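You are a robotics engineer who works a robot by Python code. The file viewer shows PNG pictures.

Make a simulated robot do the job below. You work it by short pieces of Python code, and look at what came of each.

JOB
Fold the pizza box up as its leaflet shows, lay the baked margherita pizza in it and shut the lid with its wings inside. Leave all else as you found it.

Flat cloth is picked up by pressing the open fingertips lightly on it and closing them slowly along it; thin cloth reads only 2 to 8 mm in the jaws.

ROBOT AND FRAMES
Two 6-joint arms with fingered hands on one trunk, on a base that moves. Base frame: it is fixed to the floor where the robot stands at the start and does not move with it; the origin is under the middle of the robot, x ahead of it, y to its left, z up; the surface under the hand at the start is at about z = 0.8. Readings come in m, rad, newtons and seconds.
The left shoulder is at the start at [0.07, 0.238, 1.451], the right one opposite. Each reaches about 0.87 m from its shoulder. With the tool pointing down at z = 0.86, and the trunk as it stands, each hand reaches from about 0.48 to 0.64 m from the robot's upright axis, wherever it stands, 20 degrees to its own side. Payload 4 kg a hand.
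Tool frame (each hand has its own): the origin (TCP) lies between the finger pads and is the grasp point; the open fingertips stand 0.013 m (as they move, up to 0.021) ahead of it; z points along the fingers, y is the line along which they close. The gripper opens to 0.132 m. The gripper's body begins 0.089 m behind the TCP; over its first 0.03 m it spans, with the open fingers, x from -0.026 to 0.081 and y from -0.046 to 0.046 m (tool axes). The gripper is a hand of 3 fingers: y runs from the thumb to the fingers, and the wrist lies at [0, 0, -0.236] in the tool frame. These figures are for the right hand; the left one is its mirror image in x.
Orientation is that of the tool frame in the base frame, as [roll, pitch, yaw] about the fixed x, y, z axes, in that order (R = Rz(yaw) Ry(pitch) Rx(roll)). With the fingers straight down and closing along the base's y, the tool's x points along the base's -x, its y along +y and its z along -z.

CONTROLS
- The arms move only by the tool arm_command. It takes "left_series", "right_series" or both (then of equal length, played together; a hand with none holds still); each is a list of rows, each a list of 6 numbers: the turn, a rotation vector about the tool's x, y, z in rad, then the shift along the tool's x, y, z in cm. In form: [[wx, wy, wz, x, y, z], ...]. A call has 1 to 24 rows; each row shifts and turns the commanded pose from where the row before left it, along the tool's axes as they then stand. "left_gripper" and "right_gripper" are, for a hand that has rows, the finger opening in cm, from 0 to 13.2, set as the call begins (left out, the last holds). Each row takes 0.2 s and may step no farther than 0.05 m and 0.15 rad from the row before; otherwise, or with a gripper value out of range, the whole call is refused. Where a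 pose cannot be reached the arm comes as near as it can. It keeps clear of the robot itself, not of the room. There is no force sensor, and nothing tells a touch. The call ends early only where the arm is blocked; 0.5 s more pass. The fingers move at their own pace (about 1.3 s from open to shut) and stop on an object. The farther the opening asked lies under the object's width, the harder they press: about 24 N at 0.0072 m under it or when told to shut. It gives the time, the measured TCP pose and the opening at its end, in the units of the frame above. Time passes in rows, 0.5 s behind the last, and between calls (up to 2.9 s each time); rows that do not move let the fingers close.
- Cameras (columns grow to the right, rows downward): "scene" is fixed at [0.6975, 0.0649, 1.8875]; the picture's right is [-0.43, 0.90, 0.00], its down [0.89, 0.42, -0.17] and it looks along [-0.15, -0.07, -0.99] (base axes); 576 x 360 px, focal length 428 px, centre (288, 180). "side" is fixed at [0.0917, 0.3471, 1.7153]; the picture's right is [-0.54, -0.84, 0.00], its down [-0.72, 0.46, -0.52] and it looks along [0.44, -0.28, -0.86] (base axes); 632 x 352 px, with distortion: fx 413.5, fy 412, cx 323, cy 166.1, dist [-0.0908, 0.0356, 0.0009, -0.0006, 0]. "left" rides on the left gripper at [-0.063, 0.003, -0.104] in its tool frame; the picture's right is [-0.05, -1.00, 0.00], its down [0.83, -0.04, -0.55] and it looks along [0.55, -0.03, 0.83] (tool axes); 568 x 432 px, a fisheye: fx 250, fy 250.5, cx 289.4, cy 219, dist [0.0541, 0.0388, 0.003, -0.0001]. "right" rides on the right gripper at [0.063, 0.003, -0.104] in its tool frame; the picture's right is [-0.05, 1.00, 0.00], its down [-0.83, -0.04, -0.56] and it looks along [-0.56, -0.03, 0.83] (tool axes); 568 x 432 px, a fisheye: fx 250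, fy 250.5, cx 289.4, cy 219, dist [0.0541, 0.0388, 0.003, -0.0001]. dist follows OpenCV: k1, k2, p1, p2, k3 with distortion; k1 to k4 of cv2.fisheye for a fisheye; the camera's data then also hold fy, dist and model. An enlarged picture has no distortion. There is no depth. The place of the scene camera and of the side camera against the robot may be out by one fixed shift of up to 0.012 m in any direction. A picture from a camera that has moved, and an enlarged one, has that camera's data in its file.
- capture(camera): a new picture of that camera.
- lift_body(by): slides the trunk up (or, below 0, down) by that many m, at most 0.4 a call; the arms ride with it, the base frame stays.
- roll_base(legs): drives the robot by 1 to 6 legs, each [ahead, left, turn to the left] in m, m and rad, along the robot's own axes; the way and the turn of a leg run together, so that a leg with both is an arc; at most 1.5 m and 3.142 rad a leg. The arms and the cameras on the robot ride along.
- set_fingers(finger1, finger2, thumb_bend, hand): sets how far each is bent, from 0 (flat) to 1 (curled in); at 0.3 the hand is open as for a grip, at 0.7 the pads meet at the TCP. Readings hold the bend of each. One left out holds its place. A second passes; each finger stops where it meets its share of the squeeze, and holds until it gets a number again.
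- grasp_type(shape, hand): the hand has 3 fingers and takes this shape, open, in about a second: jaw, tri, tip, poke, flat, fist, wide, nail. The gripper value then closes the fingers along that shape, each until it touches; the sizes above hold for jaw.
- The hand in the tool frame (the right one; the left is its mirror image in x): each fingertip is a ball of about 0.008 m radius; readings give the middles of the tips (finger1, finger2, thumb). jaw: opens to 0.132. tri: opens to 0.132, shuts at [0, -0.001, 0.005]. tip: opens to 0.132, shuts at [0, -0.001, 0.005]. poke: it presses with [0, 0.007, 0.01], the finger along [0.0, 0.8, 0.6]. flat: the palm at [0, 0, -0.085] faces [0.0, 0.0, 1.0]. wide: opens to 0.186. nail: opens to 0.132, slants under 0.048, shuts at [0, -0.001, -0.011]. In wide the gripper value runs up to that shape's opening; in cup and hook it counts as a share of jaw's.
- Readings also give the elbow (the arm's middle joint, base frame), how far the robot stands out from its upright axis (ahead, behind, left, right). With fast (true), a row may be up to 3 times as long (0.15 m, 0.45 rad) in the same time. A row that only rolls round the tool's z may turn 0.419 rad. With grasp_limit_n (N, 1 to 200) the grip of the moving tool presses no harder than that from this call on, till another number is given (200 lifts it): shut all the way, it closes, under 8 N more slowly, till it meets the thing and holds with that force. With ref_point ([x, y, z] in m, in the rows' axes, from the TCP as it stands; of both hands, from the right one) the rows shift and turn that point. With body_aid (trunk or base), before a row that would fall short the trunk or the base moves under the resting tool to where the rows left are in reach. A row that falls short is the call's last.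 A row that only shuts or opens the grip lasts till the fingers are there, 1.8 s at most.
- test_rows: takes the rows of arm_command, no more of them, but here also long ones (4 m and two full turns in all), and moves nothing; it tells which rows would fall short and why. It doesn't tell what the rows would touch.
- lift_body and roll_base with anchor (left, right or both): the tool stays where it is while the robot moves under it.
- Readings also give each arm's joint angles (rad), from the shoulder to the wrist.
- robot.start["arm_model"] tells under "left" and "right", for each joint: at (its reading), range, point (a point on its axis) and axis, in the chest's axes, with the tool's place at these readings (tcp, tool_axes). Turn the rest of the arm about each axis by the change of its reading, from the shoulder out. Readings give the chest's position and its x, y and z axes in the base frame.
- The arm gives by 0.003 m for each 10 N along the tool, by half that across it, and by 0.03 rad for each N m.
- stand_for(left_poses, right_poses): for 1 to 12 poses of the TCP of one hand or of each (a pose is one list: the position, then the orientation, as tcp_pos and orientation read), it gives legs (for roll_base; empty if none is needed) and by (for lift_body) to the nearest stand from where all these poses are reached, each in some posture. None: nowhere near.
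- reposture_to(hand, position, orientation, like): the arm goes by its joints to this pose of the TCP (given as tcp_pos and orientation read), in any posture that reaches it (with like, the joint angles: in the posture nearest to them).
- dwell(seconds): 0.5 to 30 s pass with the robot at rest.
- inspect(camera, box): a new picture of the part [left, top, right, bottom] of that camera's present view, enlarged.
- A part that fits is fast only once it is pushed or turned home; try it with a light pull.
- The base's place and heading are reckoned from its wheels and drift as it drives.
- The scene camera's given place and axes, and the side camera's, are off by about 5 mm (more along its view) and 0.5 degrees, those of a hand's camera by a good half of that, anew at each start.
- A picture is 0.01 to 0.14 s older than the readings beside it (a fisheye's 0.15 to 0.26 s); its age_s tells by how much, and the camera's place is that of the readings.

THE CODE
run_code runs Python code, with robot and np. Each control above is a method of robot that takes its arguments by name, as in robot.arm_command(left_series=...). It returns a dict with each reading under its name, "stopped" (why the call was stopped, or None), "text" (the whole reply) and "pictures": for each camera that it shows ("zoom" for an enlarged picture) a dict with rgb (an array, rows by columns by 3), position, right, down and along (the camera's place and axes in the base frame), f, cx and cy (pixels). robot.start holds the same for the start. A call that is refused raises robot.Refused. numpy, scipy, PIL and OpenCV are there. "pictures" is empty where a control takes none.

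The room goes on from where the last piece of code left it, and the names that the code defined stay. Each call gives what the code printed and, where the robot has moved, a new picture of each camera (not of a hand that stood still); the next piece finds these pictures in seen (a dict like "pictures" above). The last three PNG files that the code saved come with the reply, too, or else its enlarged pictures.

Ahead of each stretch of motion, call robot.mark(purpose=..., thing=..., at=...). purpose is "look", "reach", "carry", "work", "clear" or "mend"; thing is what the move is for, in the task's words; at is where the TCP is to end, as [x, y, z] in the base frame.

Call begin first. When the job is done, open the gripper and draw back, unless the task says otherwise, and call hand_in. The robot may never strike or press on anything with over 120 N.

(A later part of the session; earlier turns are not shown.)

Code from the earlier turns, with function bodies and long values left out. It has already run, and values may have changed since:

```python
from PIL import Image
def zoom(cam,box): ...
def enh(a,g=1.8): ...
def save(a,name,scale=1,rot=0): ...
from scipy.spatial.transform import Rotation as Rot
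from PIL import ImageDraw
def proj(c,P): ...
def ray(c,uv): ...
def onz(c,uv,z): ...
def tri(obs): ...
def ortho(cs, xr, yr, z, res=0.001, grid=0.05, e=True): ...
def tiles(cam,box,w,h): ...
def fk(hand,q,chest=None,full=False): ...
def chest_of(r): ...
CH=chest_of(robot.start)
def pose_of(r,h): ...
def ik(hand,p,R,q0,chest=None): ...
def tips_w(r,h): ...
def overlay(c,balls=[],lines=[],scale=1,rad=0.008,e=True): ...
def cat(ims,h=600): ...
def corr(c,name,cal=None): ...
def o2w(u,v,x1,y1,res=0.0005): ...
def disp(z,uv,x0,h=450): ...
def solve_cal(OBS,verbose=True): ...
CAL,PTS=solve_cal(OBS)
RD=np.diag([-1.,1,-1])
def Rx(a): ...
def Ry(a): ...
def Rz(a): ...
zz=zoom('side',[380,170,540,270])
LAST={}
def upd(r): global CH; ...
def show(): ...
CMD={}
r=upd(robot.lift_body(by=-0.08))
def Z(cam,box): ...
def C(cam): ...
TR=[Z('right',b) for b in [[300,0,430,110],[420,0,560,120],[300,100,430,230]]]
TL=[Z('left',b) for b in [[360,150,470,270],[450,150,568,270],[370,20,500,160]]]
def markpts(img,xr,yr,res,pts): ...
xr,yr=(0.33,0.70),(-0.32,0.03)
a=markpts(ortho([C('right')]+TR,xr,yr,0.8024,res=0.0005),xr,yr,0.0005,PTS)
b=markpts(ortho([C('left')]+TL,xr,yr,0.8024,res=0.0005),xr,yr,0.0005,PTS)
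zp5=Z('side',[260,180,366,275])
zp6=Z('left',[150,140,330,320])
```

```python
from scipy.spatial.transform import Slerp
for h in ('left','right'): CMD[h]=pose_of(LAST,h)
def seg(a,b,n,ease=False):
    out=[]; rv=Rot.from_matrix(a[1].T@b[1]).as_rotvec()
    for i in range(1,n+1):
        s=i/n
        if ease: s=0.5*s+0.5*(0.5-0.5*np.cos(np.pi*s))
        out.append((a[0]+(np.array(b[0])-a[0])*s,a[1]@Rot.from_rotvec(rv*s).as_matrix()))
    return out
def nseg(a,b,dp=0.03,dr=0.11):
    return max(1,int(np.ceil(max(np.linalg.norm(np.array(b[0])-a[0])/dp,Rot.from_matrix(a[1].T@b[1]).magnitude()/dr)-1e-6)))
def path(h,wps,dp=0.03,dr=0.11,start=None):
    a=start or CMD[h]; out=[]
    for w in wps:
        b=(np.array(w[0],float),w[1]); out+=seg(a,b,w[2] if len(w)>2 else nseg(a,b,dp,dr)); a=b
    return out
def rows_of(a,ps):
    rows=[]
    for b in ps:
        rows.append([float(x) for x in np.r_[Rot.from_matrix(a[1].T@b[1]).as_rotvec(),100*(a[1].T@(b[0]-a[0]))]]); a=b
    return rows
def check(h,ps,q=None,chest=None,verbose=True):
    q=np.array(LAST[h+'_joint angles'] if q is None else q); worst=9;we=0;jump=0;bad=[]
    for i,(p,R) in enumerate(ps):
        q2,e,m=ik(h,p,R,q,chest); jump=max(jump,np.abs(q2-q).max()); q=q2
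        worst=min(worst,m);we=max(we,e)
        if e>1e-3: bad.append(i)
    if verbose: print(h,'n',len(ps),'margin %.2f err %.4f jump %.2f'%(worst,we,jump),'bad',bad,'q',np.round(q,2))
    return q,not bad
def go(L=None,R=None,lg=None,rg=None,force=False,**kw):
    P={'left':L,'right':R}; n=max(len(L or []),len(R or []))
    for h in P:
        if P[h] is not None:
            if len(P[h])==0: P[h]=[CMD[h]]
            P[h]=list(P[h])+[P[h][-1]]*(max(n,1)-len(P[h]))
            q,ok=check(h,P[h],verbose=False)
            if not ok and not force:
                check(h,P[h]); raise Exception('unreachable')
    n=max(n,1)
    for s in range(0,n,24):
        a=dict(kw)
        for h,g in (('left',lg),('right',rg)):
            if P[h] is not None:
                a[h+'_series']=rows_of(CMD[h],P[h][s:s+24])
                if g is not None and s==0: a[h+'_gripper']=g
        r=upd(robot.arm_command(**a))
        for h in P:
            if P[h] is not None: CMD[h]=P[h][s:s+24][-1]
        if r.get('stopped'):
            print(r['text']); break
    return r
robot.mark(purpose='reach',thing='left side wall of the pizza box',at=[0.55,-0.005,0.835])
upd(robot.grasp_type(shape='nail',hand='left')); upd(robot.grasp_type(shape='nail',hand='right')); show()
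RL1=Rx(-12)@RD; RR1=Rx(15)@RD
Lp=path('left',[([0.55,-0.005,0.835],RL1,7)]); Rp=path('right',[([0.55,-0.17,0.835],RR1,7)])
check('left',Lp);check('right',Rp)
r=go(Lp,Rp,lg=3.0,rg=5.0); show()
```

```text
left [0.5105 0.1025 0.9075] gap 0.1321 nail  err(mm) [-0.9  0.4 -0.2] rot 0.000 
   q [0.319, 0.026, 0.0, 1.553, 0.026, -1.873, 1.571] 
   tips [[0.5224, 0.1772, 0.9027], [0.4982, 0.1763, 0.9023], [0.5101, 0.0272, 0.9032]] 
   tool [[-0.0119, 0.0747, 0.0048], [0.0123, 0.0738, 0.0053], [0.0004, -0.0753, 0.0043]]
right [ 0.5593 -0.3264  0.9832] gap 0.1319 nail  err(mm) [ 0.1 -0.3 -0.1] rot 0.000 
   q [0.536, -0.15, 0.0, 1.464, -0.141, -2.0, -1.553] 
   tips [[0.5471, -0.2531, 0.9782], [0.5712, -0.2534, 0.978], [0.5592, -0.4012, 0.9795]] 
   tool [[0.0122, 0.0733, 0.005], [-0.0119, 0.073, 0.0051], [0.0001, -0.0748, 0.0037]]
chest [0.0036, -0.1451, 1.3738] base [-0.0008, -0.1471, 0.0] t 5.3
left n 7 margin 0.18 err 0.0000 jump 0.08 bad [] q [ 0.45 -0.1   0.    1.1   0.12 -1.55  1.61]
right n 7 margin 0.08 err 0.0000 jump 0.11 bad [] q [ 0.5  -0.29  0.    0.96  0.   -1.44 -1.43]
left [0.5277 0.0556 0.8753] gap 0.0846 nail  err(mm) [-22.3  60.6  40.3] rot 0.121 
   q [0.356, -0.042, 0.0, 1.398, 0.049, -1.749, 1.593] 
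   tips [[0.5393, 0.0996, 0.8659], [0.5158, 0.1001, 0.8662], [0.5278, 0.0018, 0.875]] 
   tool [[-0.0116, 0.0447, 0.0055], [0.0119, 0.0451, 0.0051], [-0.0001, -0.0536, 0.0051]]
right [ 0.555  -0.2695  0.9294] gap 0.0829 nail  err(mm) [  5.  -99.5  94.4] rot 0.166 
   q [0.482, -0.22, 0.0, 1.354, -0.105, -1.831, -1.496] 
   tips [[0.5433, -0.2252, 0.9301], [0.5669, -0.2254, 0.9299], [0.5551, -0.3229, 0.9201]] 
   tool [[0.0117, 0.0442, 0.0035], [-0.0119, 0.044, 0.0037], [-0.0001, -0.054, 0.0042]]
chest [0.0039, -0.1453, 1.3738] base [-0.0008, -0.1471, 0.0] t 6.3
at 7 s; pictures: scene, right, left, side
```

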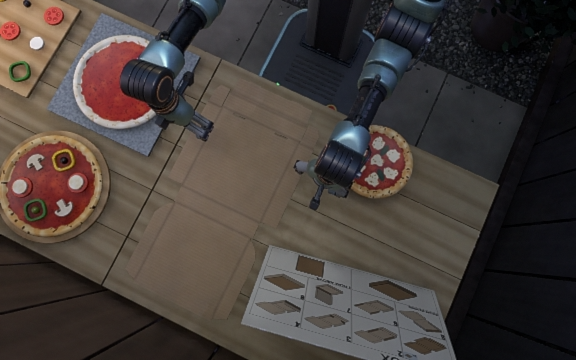

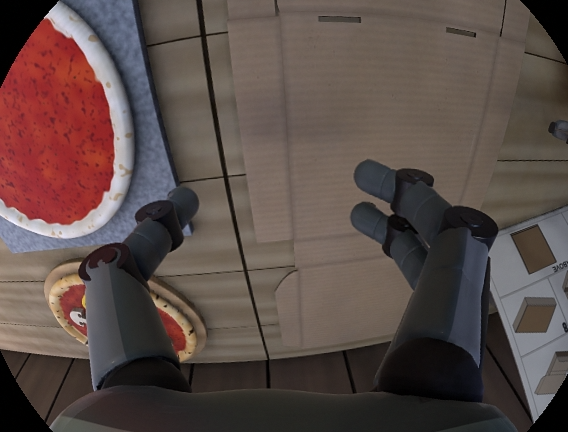

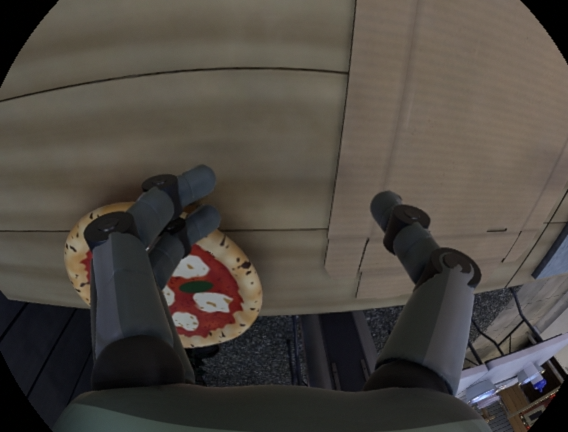

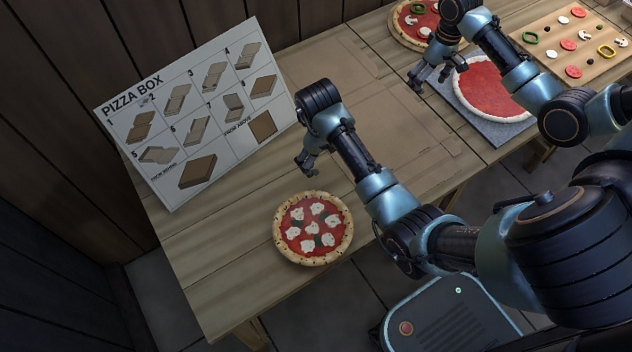

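```python
print(r['text']); print(r.keys())
r2=robot.capture(camera='side'); print(r2['text']); print(r2.keys())
```

```text
clock: 6.3
left_tcp_pos: [0.5277, 0.0556, 0.8753]
left_orientation: [-3.053, -0.001, -3.141]
left_finger_gap: 0.0846
left_shape: nail
left_bend: [0.47, 0.47, 0.41]
left_fingertips: [[-0.0116, 0.0447, 0.0055], [0.0119, 0.0451, 0.0051], [-0.0001, -0.0536, 0.0051]]
left_joint angles: [0.356, -0.042, 0.0, 1.398, 0.049, -1.749, 1.593]
left_elbow: [0.2071, 0.0798, 1.086]
right_tcp_pos: [0.555, -0.2695, 0.9294]
right_orientation: [3.046, 0.001, 3.141]
right_finger_gap: 0.0829
right_shape: nail
right_bend: [0.48, 0.48, 0.41]
right_fingertips: [[0.0117, 0.0442, 0.0035], [-0.0119, 0.044, 0.0037], [-0.0001, -0.054, 0.0042]]
right_joint angles: [0.482, -0.22, 0.0, 1.354, -0.105, -1.831, -1.496]
right_elbow: [0.2373, -0.3147, 1.1118]
right hand out of reach, approached as far as the arm can: row 3 (row 3: the arm would meet the robot's body; short by 0.013 m and 0.017 rad)
left joints allow a turn about the tool's z of: [4.538, -1.396]
right joints allow a turn about the tool's z of: [4.363, -1.396]
trunk travel left (down, up): [-0.817, 0.123]
robot x, y, heading: [-0.0008, -0.1471, 0.0]
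stands out: [0.616, 0.235, 0.295, 0.303]
chest position: [0.0039, -0.1453, 1.3738]
chest axes: [[1.0, 0.0002, -0.003], [-0.0002, 1.0, 0.0], [0.003, 0.0, 1.0]]
dict_keys(['stopped', 'text', 'clock', 'left_tcp_pos', 'left_orientation', 'left_finger_gap', 'left_shape', 'left_bend', 'left_fingertips', 'left_joint angles', 'left_elbow', 'right_tcp_pos', 'right_orientation', 'right_finger_gap', 'right_shape', 'right_bend', 'right_fingertips', 'right_joint angles', 'right_elbow', 'right hand out of reach, approached as far as the arm can', "left joints allow a turn about the tool's z of", "right joints allow a turn about the tool's z of", 'trunk travel left (down, up)', 'robot x, y, heading', 'stands out', 'chest position', 'chest axes', 'pictures'])
taken
dict_keys(['stopped', 'text', 'taken', 'pictures'])
at 7 s; pictures: none, as the robot has not moved
```

```python
def sync(hs=('left','right')):
    for h in hs: CMD[h]=pose_of(LAST,h)
sync()
def test(h,ps):
    r=robot.test_rows(**{h+'_series':rows_of(CMD[h],ps)}); return r
r=test('right',[(np.array([0.55,-0.17,0.835]),RR1)]); print(r['text'],r.keys())
r=test('right',[(np.array([0.55,-0.26,0.835]),RR1)]); print(r['text'],r.keys())
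r=test('left',[(np.array([0.55,-0.005,0.835]),RL1)]); print(r['text'],r.keys())
```

```text
right hand would fall short: row 1 (row 1: the arm would meet the robot's body; short by 0.137 m and 0.157 rad; no clear posture reaches the last pose from here; it does with the base 0.0 m ahead and 0.1 to the left; it does with the tool turned by [0.262, 0.0, 0.0] rad about the base axes; with body_aid the robot looks for a place from which the rows are in reach)
right fingertips at the last pose, as now bent (base frame): [[0.537, -0.14, 0.853], [0.561, -0.14, 0.853], [0.549, -0.204, 0.835]] dict_keys(['stopped', 'text', 'right hand would fall short', 'right fingertips at the last pose, as now bent (base frame)', 'pictures'])
every row is in reach
right fingertips at the last pose, as now bent (base frame): [[0.537, -0.23, 0.853], [0.561, -0.23, 0.853], [0.549, -0.294, 0.835]] dict_keys(['stopped', 'text', 'every row is in reach', 'right fingertips at the last pose, as now bent (base frame)', 'pictures'])
every row is in reach
left fingertips at the last pose, as now bent (base frame): [[0.561, 0.019, 0.842], [0.537, 0.019, 0.842], [0.549, -0.03, 0.853]] dict_keys(['stopped', 'text', 'every row is in reach', 'left fingertips at the last pose, as now bent (base frame)', 'pictures'])
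at 7 s; pictures: scene, right, left, side
```

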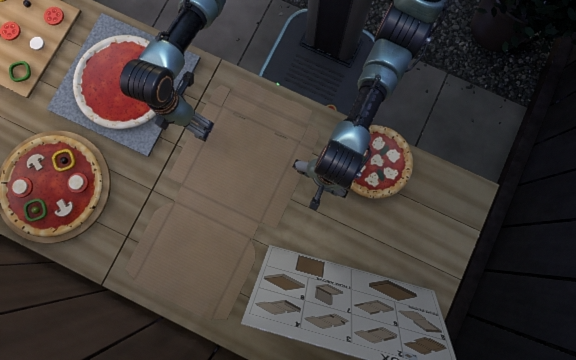

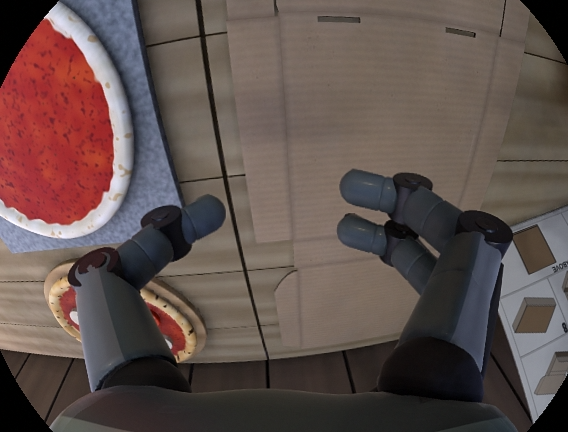

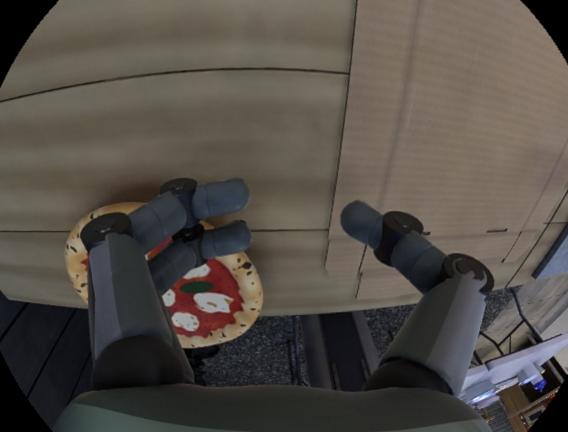

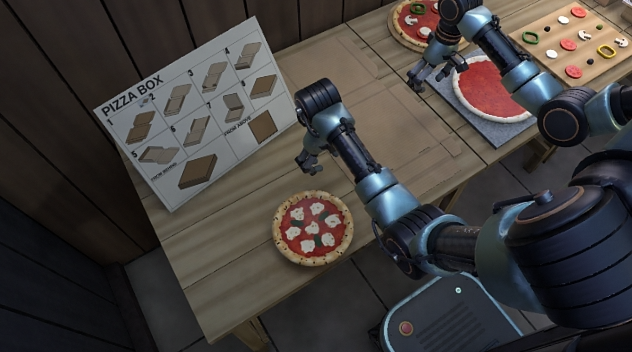

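```python
print(seen.keys(), {k:(v if k!='rgb' else 0) for k,v in seen['left'].items()})
z1=Z('left',[150,160,270,280]);z2=Z('left',[325,170,445,290]);z3=Z('right',[135,175,245,285]);z4=Z('right',[325,155,445,275])
save(cat([enh(z['rgb']) for z in (z1,z2)],700),'a.png');save(cat([enh(z['rgb']) for z in (z3,z4)],700),'b.png')
z5=Z('side',[275,130,380,189]);z6=Z('side',[385,45,490,104])
save(np.concatenate([enh(z5['rgb']),enh(z6['rgb'])],0),'c.png',2)
def ok(h,ps): return 'every row is in reach' in test(h,ps)
for x in (0.36,0.45,0.55,0.62):
  for z in (0.81,):
    lo,hi=-0.36,-0.15
    for i in range(6):
        m=(lo+hi)/2
        if ok('right',[(np.array([x,m,z]),RD)]): lo=m
        else: hi=m
    print(x,z,round(lo,3),np.round(ik('right',np.array([x,lo,z]),RD,LAST['right_joint angles'])[0],2))
```

```text
dict_keys(['scene', 'right', 'left', 'side']) {'position': array([0.5904, 0.0686, 0.977 ]), 'right': array([ 0.053 , -0.9949,  0.0861]), 'down': array([-0.8318,  0.0037,  0.555 ]), 'along': array([-0.5525, -0.101 , -0.8274]), 'f': 250.0, 'cx': 289.4, 'cy': 219.0, 'fy': 250.5, 'dist': array([ 0.0541,  0.0388,  0.003 , -0.0001]), 'model': 'fisheye', 'age_s': 0.236, 'rgb': 0}
0.36 0.81 -0.36 [-0.18 -0.09  0.    1.82 -0.08 -1.64 -1.59]
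0.45 0.81 -0.36 [ 0.11 -0.06  0.    1.52 -0.06 -1.62 -1.57]
0.55 0.81 -0.288 [ 0.48 -0.18  0.    0.98 -0.16 -1.47 -1.47]
0.62 0.81 -0.327 [ 0.94 -0.09  0.    0.19 -0.06 -1.12 -1.48]
at 7 s; pictures: scene, side, a.png, b.png, c.png
```

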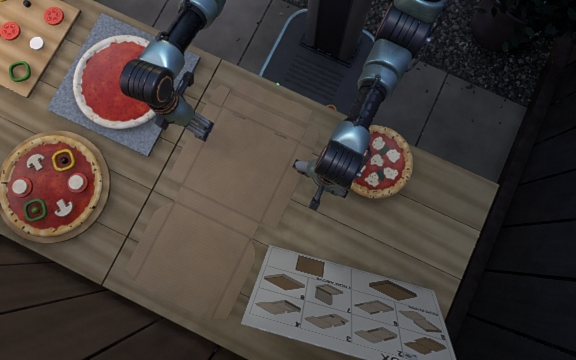

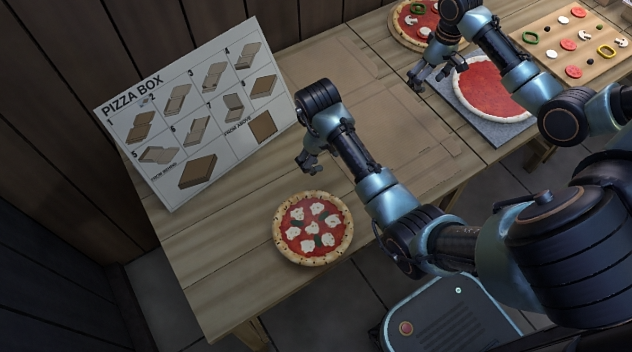

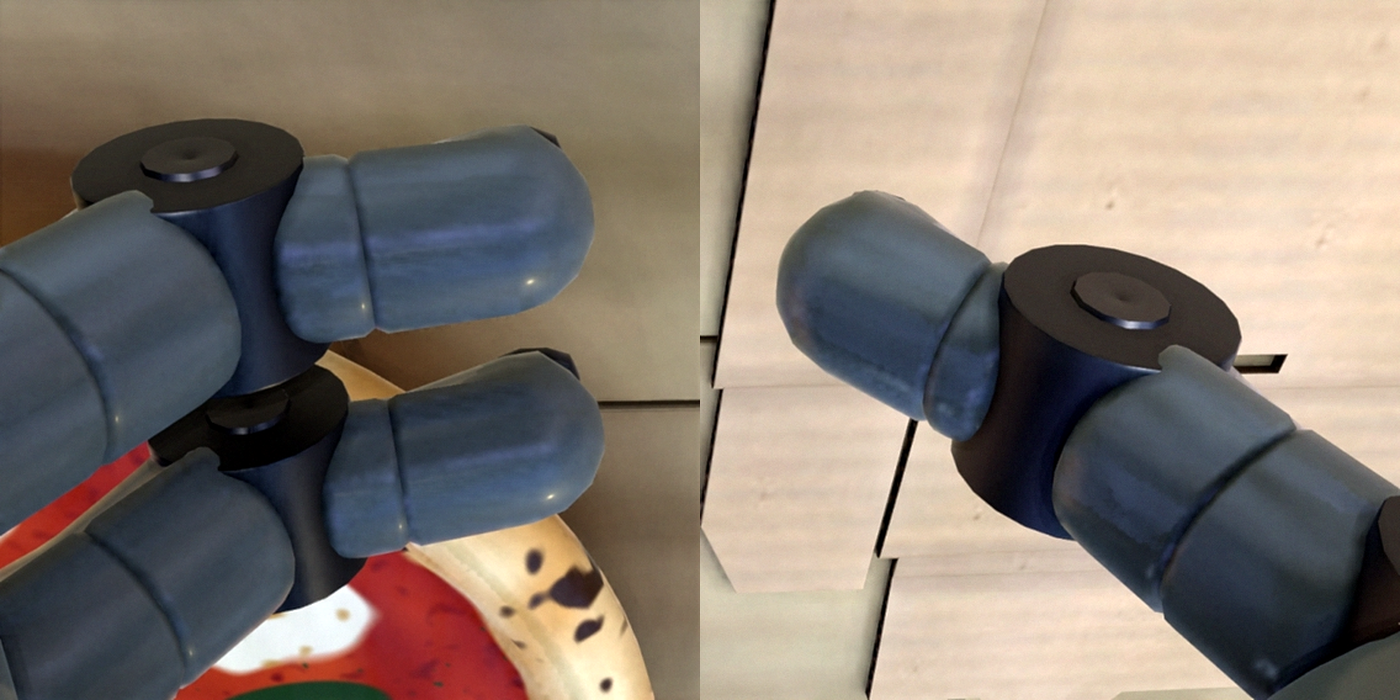

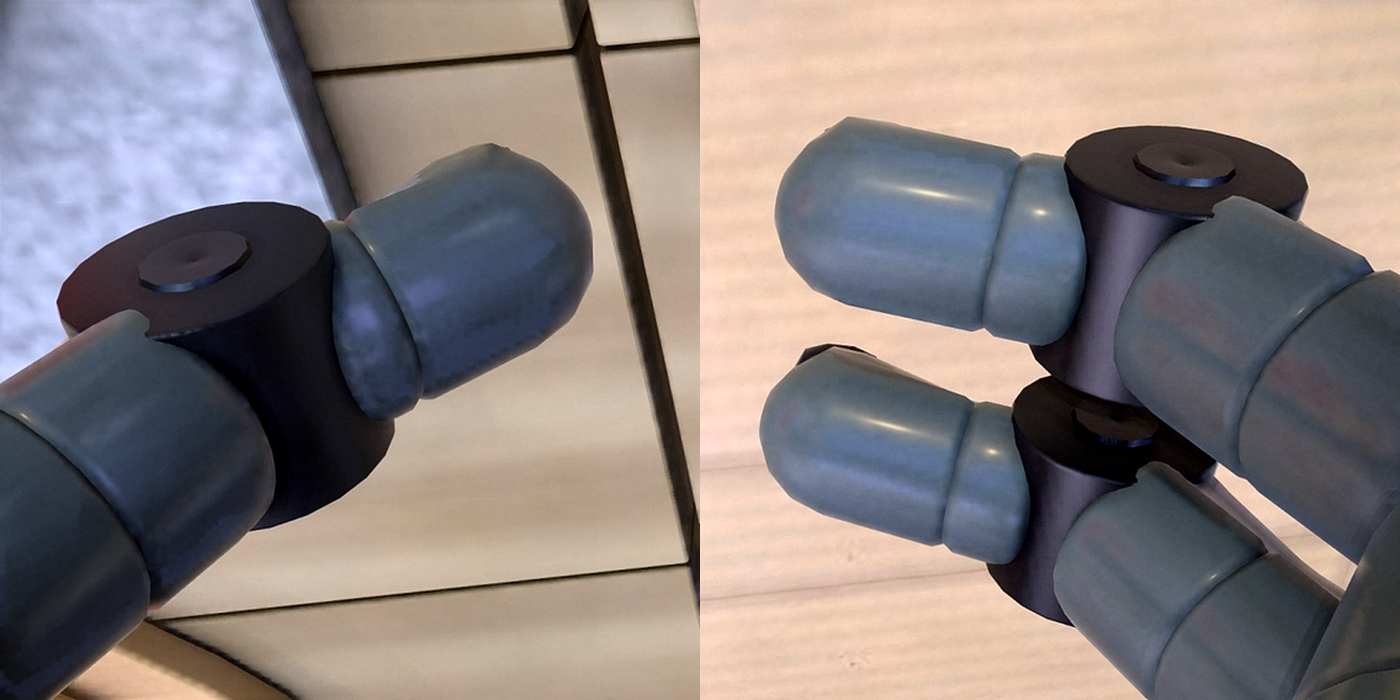

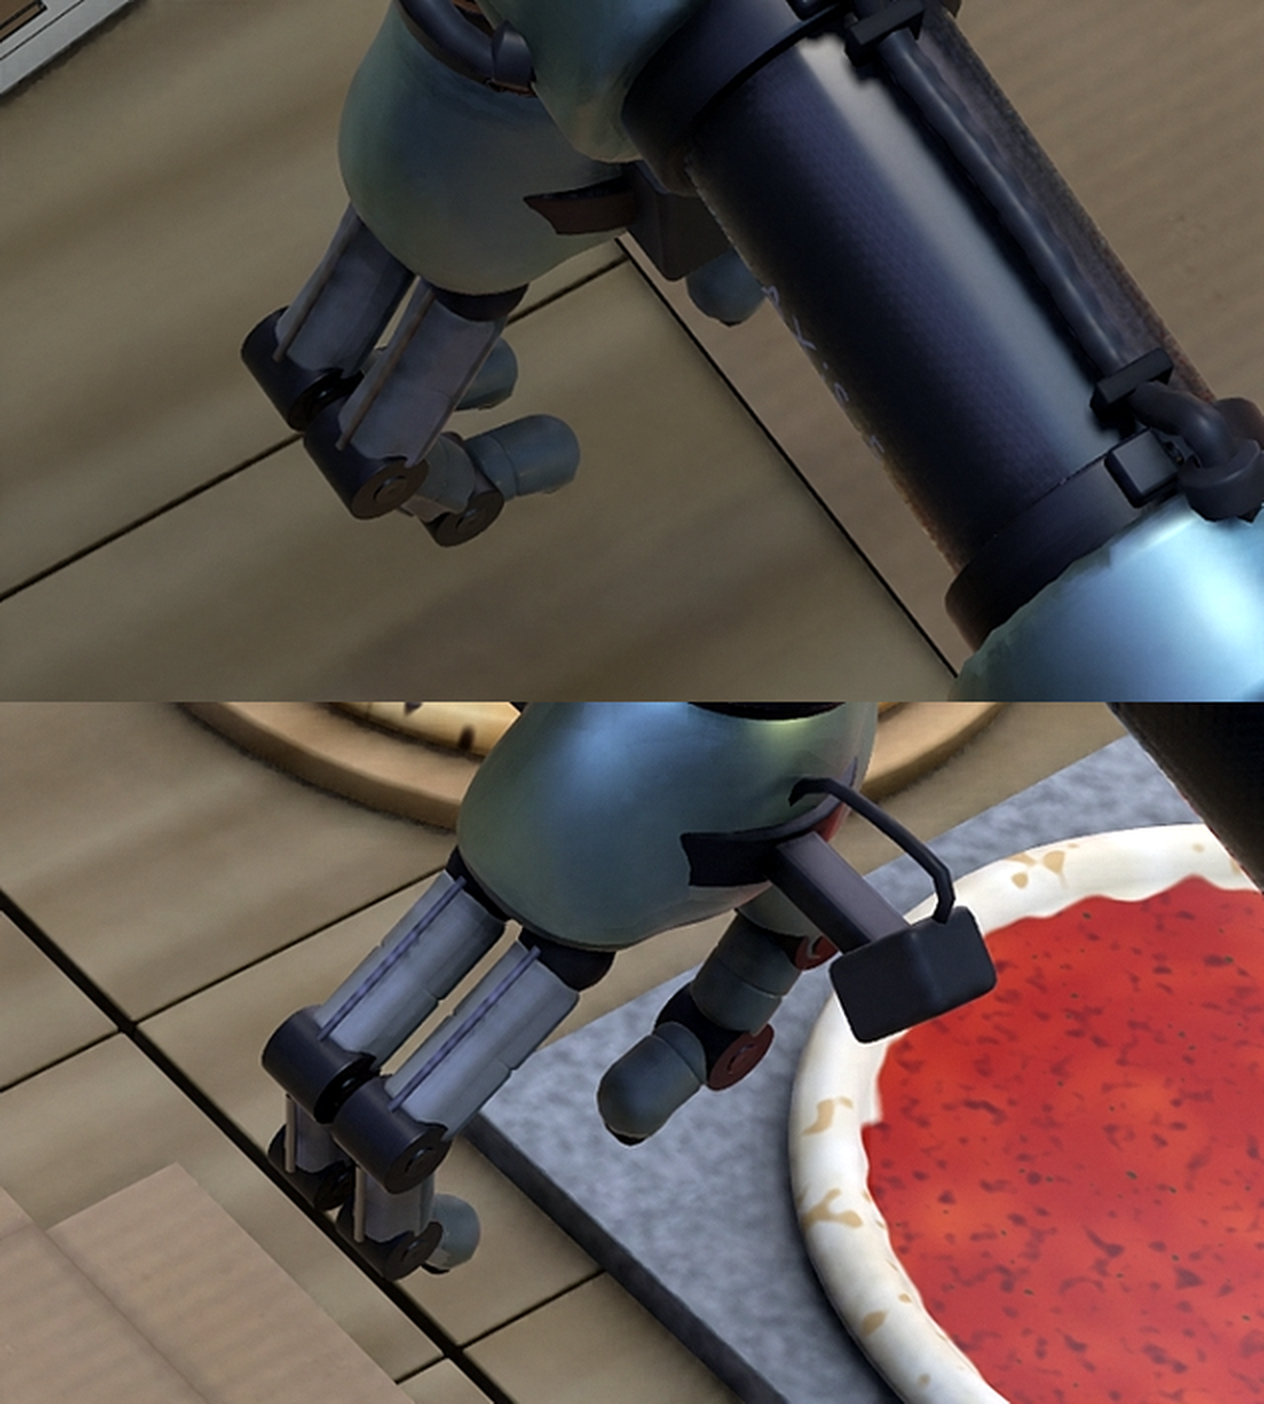

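```python
def on_tool_x(z,uv,h,xt,H=700,x0=0):
    p,R=pose_of(LAST,h); s=z['rgb'].shape[0]/H
    d=R.T@ray(z,((uv[0]-x0)*s,uv[1]*s)); o=R.T@(z['position']-p)
    return o+d*(xt-o[0])/d[0]
print('L finger DIP',on_tool_x(z1,(188,158),'left',-0.0225),'tip',on_tool_x(z1,(500,218),'left',-0.012))
print('L thumb DIP',on_tool_x(z2,(1122,297),'left',-0.0115,x0=700),'tip',on_tool_x(z2,(868,280),'left',0,x0=700))
print('R finger DIP',on_tool_x(z4,(1185,160),'right',0.0225,x0=700),'tip',on_tool_x(z4,(868,212),'right',0.012,x0=700))
print('R thumb DIP',on_tool_x(z3,(193,257),'right',0.0115),'tip',on_tool_x(z3,(495,245),'right',0))
print(test('left',[CMD['left']])['text']);print(test('right',[CMD['right']])['text'])
via=(np.array([0.5,-0.48,0.9]),RD)
for x in (0.30,0.36,0.42,0.48,0.55,0.6):
  for z in (0.81,):
    lo,hi=-0.48,-0.2
    for i in range(6):
        m=(lo+hi)/2
        if ok('right',[via,(np.array([x,-0.5,z]),RD),(np.array([x,m,z]),RD)]): lo=m
        else: hi=m
    print(x,z,round(lo,3),np.round(ik('right',np.array([x,lo,z]),RD,LAST['right_joint angles'])[0],2))
print(test('right',[via,(np.array([0.42,-0.5,0.81]),RD),(np.array([0.42,-0.33,0.81]),RD)])['text'])
```

```text
L finger DIP [-0.0225  0.0417 -0.0266] tip [-0.012   0.0244 -0.0137]
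L thumb DIP [-0.0115 -0.0451 -0.0271] tip [ 0.     -0.0323 -0.0082]
R finger DIP [ 0.0225  0.0506 -0.0245] tip [ 0.012   0.0333 -0.0096]
R thumb DIP [ 0.0115 -0.0489 -0.0237] tip [ 0.     -0.0352 -0.0051]
every row is in reach
left fingertips at the last pose, as now bent (base frame): [[0.539, 0.079, 0.885], [0.515, 0.079, 0.885], [0.527, 0.028, 0.89]]
every row is in reach
right fingertips at the last pose, as now bent (base frame): [[0.542, -0.237, 0.942], [0.566, -0.237, 0.942], [0.554, -0.304, 0.935]]
0.3 0.81 -0.344 [-0.37 -0.17  0.    1.97 -0.16 -1.59 -1.64]
0.36 0.81 -0.336 [-0.18 -0.17  0.    1.81 -0.17 -1.63 -1.61]
0.42 0.81 -0.327 [ 0.01 -0.17  0.    1.62 -0.17 -1.63 -1.58]
0.48 0.81 -0.314 [ 0.21 -0.17  0.    1.37 -0.17 -1.59 -1.54]
0.55 0.81 -0.27 [ 0.49 -0.22  0.    0.96 -0.19 -1.46 -1.45]
0.6 0.81 -0.226 [ 0.92 -0.25  0.    0.19 -0.17 -1.12 -1.3 ]
every row is in reach
right fingertips at the last pose, as now bent (base frame): [[0.407, -0.296, 0.82], [0.431, -0.296, 0.82], [0.419, -0.363, 0.819]]
at 7 s; pictures: scene, side
```

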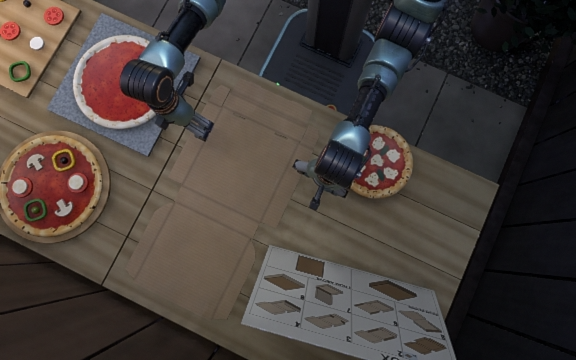

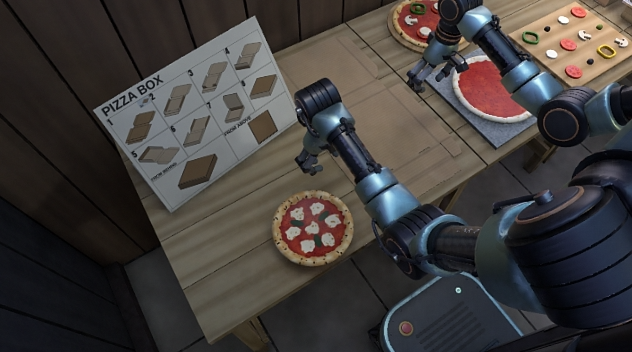

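```python
def OR(roll=0,pitch=0,yaw=0): return Rx(roll)@Ry(-pitch)@Rz(yaw)@RD
def at(P,R,t): return (np.array(P,float)-R@np.array(t,float),R)
def go(L=None,R=None,lg=None,rg=None,force=False,**kw):
    P={'left':L,'right':R}; n=max(len(L or []),len(R or []),1)
    for h in P:
        if P[h] is not None:
            if len(P[h])==0: P[h]=[CMD[h]]
            P[h]=list(P[h])+[P[h][-1]]*(n-len(P[h]))
    if not force:
        for s in range(0,n,24):
            a={}
            for h in P:
                if P[h] is not None:
                    pre=P[h][max(0,s-1):s] if s else []
                    a[h+'_series']=rows_of(CMD[h],(pre+P[h][s:s+24])[:24])
            t=robot.test_rows(**a)
            if 'every row is in reach' not in t: raise Exception(t['text'])
    for s in range(0,n,24):
        a=dict(kw)
        for h,g in (('left',lg),('right',rg)):
            if P[h] is not None:
                a[h+'_series']=rows_of(CMD[h],P[h][s:s+24])
                if g is not None and s==0: a[h+'_gripper']=g
        r=upd(robot.arm_command(**a))
        for h in P:
            if P[h] is not None: CMD[h]=P[h][s:s+24][-1]
        odd=[k for k in r if 'reach' in k or 'block' in k or 'short' in k]
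        if r.get('stopped') or odd:
            print('!!',r.get('stopped'),[(k,r[k]) for k in odd]); raise Exception('ended early')
    return r
TH3=np.array([0,-0.0288,-0.0122]); FI3=np.array([0,0.0225,-0.0118])
RL1=OR(-8); RR1=OR(32,10)
Lp=path('left',[at([0.545,0.0175,0.820],RL1,FI3)+(7,)])
Rp=path('right',[(CMD['right'][0]+[0.02,0.03,-0.04],OR(20,5),3),at([0.60,-0.175,0.822],RR1,TH3)+(4,)])
check('left',Lp);check('right',Rp)
r=go(Lp,Rp,rg=3.0); show()
```

```text
left n 7 margin 0.27 err 0.0000 jump 0.06 bad [] q [ 0.45 -0.13  0.    1.04  0.02 -1.48  1.62]
right n 7 margin 0.20 err 0.0000 jump 0.16 bad [] q [ 0.57 -0.2   0.    0.75  0.4  -1.12 -1.57]
left [ 0.5448 -0.0085  0.8111] gap 0.0304 nail  err(mm) [-0.2 -2.1 -0.3] rot 0.004 
   q [0.435, -0.133, 0.0, 1.065, 0.021, -1.496, 1.625] 
   tips [[0.5572, 0.0168, 0.8178], [0.5329, 0.0164, 0.8184], [0.545, -0.0299, 0.8267]] 
   tool [[-0.0124, 0.0241, -0.0102], [0.0119, 0.0236, -0.0107], [-0.0002, -0.0234, -0.0124]]
right [ 0.6011 -0.1431  0.8273] gap 0.0296 nail  err(mm) [-1.   1.1  0.2] rot 0.005 
   q [0.553, -0.209, 0.0, 0.787, 0.386, -1.129, -1.559] 
   tips [[0.5869, -0.1275, 0.8469], [0.6107, -0.13, 0.8501], [0.5995, -0.1697, 0.8241]] 
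   tool [[0.0125, 0.0236, -0.0108], [-0.0116, 0.0231, -0.0106], [-0.0005, -0.0243, -0.0114]]
chest [0.0036, -0.1452, 1.3738] base [-0.0008, -0.1471, 0.0] t 9.8
at 10 s; pictures: scene, right, left, side
```

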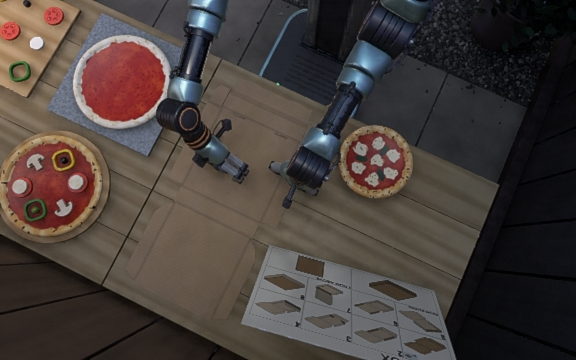

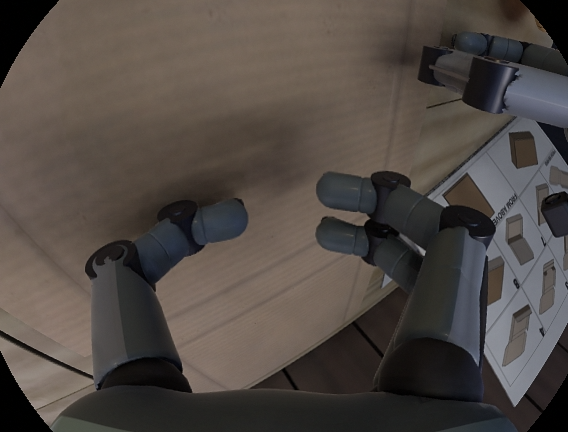

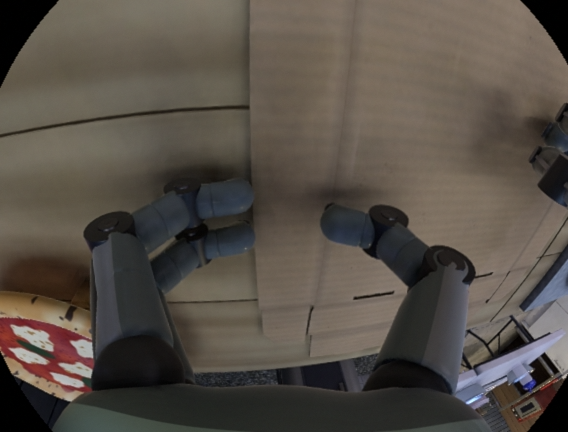

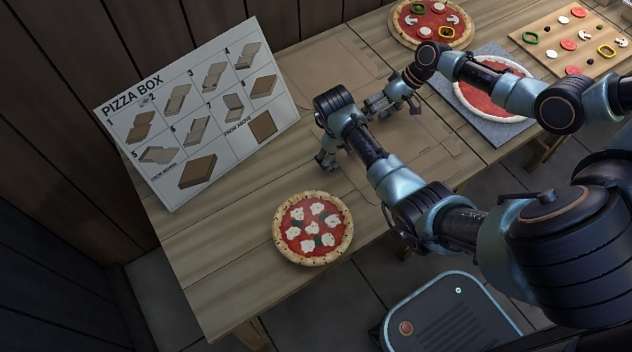

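```python
def edge(y,x0=0.45,x1=0.68,z=0.8024): return [[x0,y,z],[x1,y,z]]
T=np.r_[tips_w(LAST,'left'),tips_w(LAST,'right')]
z1=Z('left',[175,160,295,280]);z2=Z('right',[430,5,540,115]);z3=Z('left',[0,250,130,400]);z4=Z('side',[290,130,395,189])
save(cat([overlay(z1,T,[edge(0.0095)]),overlay(z2,T,[edge(0.0095)])],700),'a.png');save(enh(z3['rgb']),'b.png',2);save(overlay(z4,T,[edge(0.0095)],2),'c.png')
```

```text
at 10 s; pictures: a.png, b.png, c.png
```

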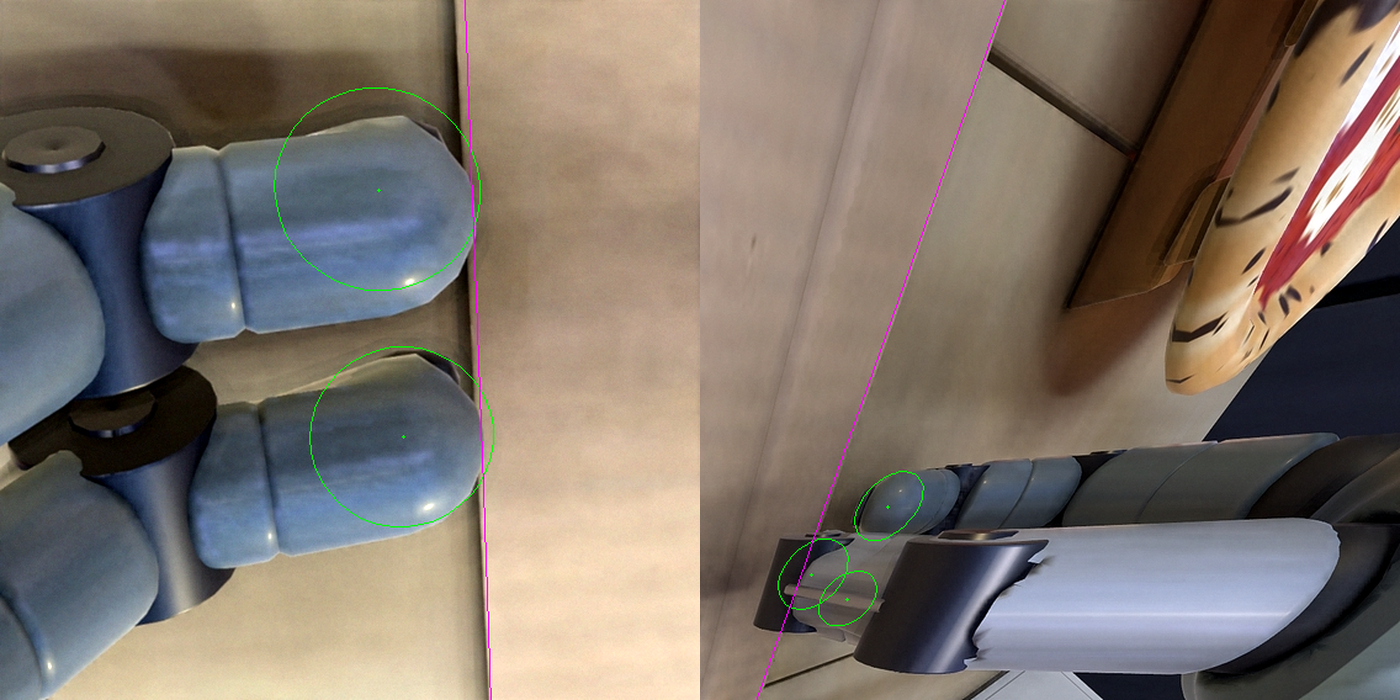

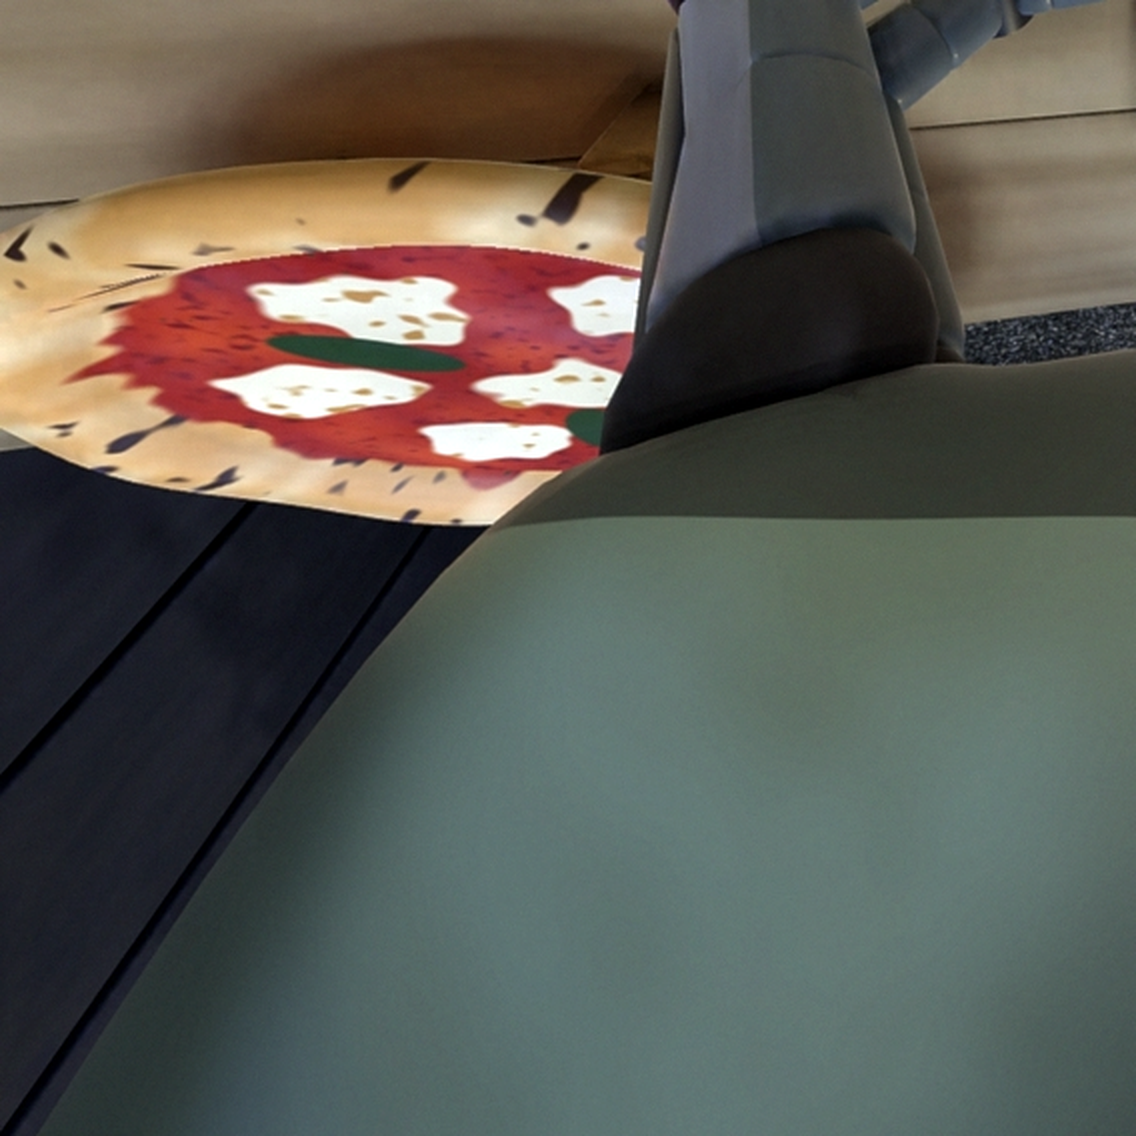

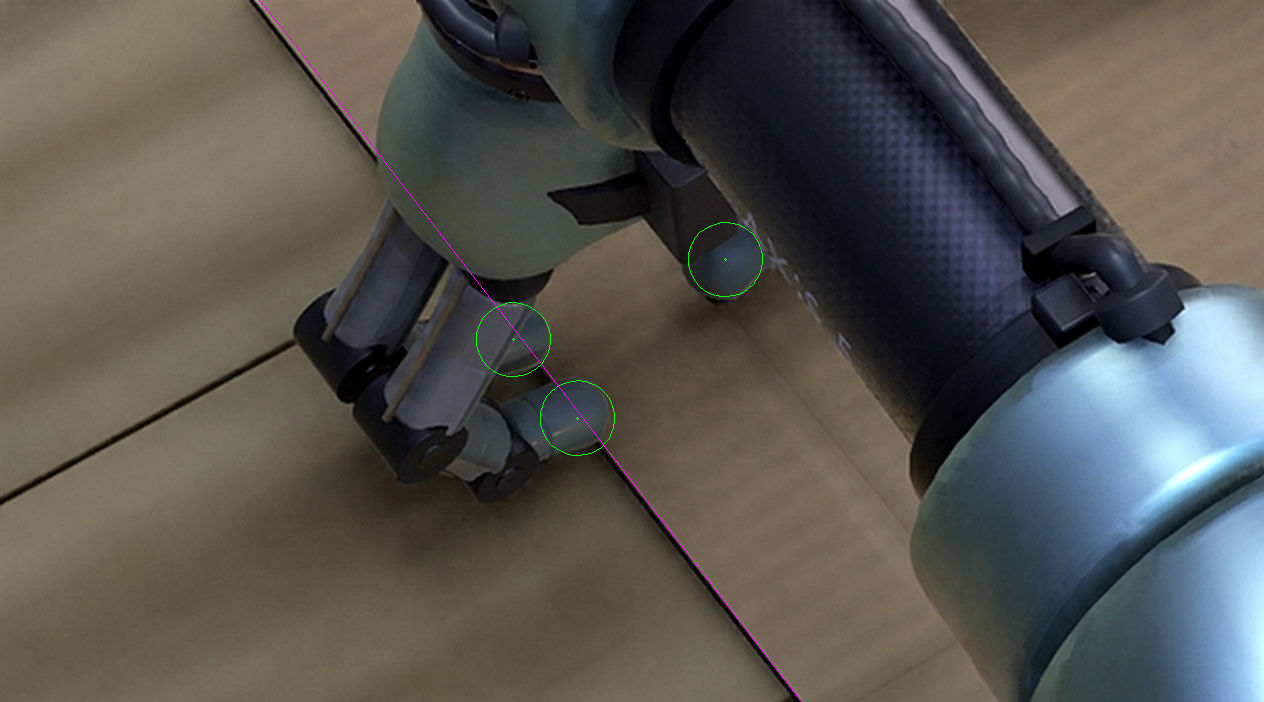

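```python
def sh(h,d,n=None,R=None): 
    p=(CMD[h][0]+np.array(d,float),CMD[h][1] if R is None else R)
    return path(h,[p+((n,) if n else ())])
r=go(sh('left',[0,0.0015,-0.0095],3),sh('right',[0,0,-0.015],3)); show()
T=np.r_[tips_w(LAST,'left'),tips_w(LAST,'right')]
z1=Z('left',[175,160,295,280]);z2=Z('right',[430,5,540,115]);z4=Z('side',[290,130,395,189])
save(cat([overlay(z1,T,[edge(0.0095)]),overlay(z2,T,[edge(0.0095)])],700),'a.png');save(overlay(z4,T,[edge(0.0095)],2),'c.png')
```

```text
left [ 0.5443 -0.0053  0.8017] gap 0.0304 nail  err(mm) [-0.7 -0.4 -0.2] rot 0.004 
   q [0.45, -0.126, 0.0, 1.016, 0.028, -1.463, 1.623] 
   tips [[0.5567, 0.02, 0.8084], [0.5324, 0.0196, 0.809], [0.5445, -0.0267, 0.8173]] 
   tool [[-0.0124, 0.0241, -0.0102], [0.0119, 0.0236, -0.0107], [-0.0002, -0.0234, -0.0124]]
right [ 0.6029 -0.1432  0.8198] gap 0.0283 nail  err(mm) [0.8 1.  7.7] rot 0.022 
   q [0.583, -0.211, 0.0, 0.724, 0.374, -1.094, -1.557] 
   tips [[0.5888, -0.1272, 0.8391], [0.6125, -0.1298, 0.8423], [0.6008, -0.1689, 0.818]] 
   tool [[0.0125, 0.0236, -0.0108], [-0.0116, 0.0231, -0.0106], [-0.0001, -0.023, -0.0118]]
chest [-0.0014, -0.1455, 1.3712] base [-0.0008, -0.1471, 0.0] t 11.6
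at 12 s; pictures: scene, right, left, side, a.png, c.png
```

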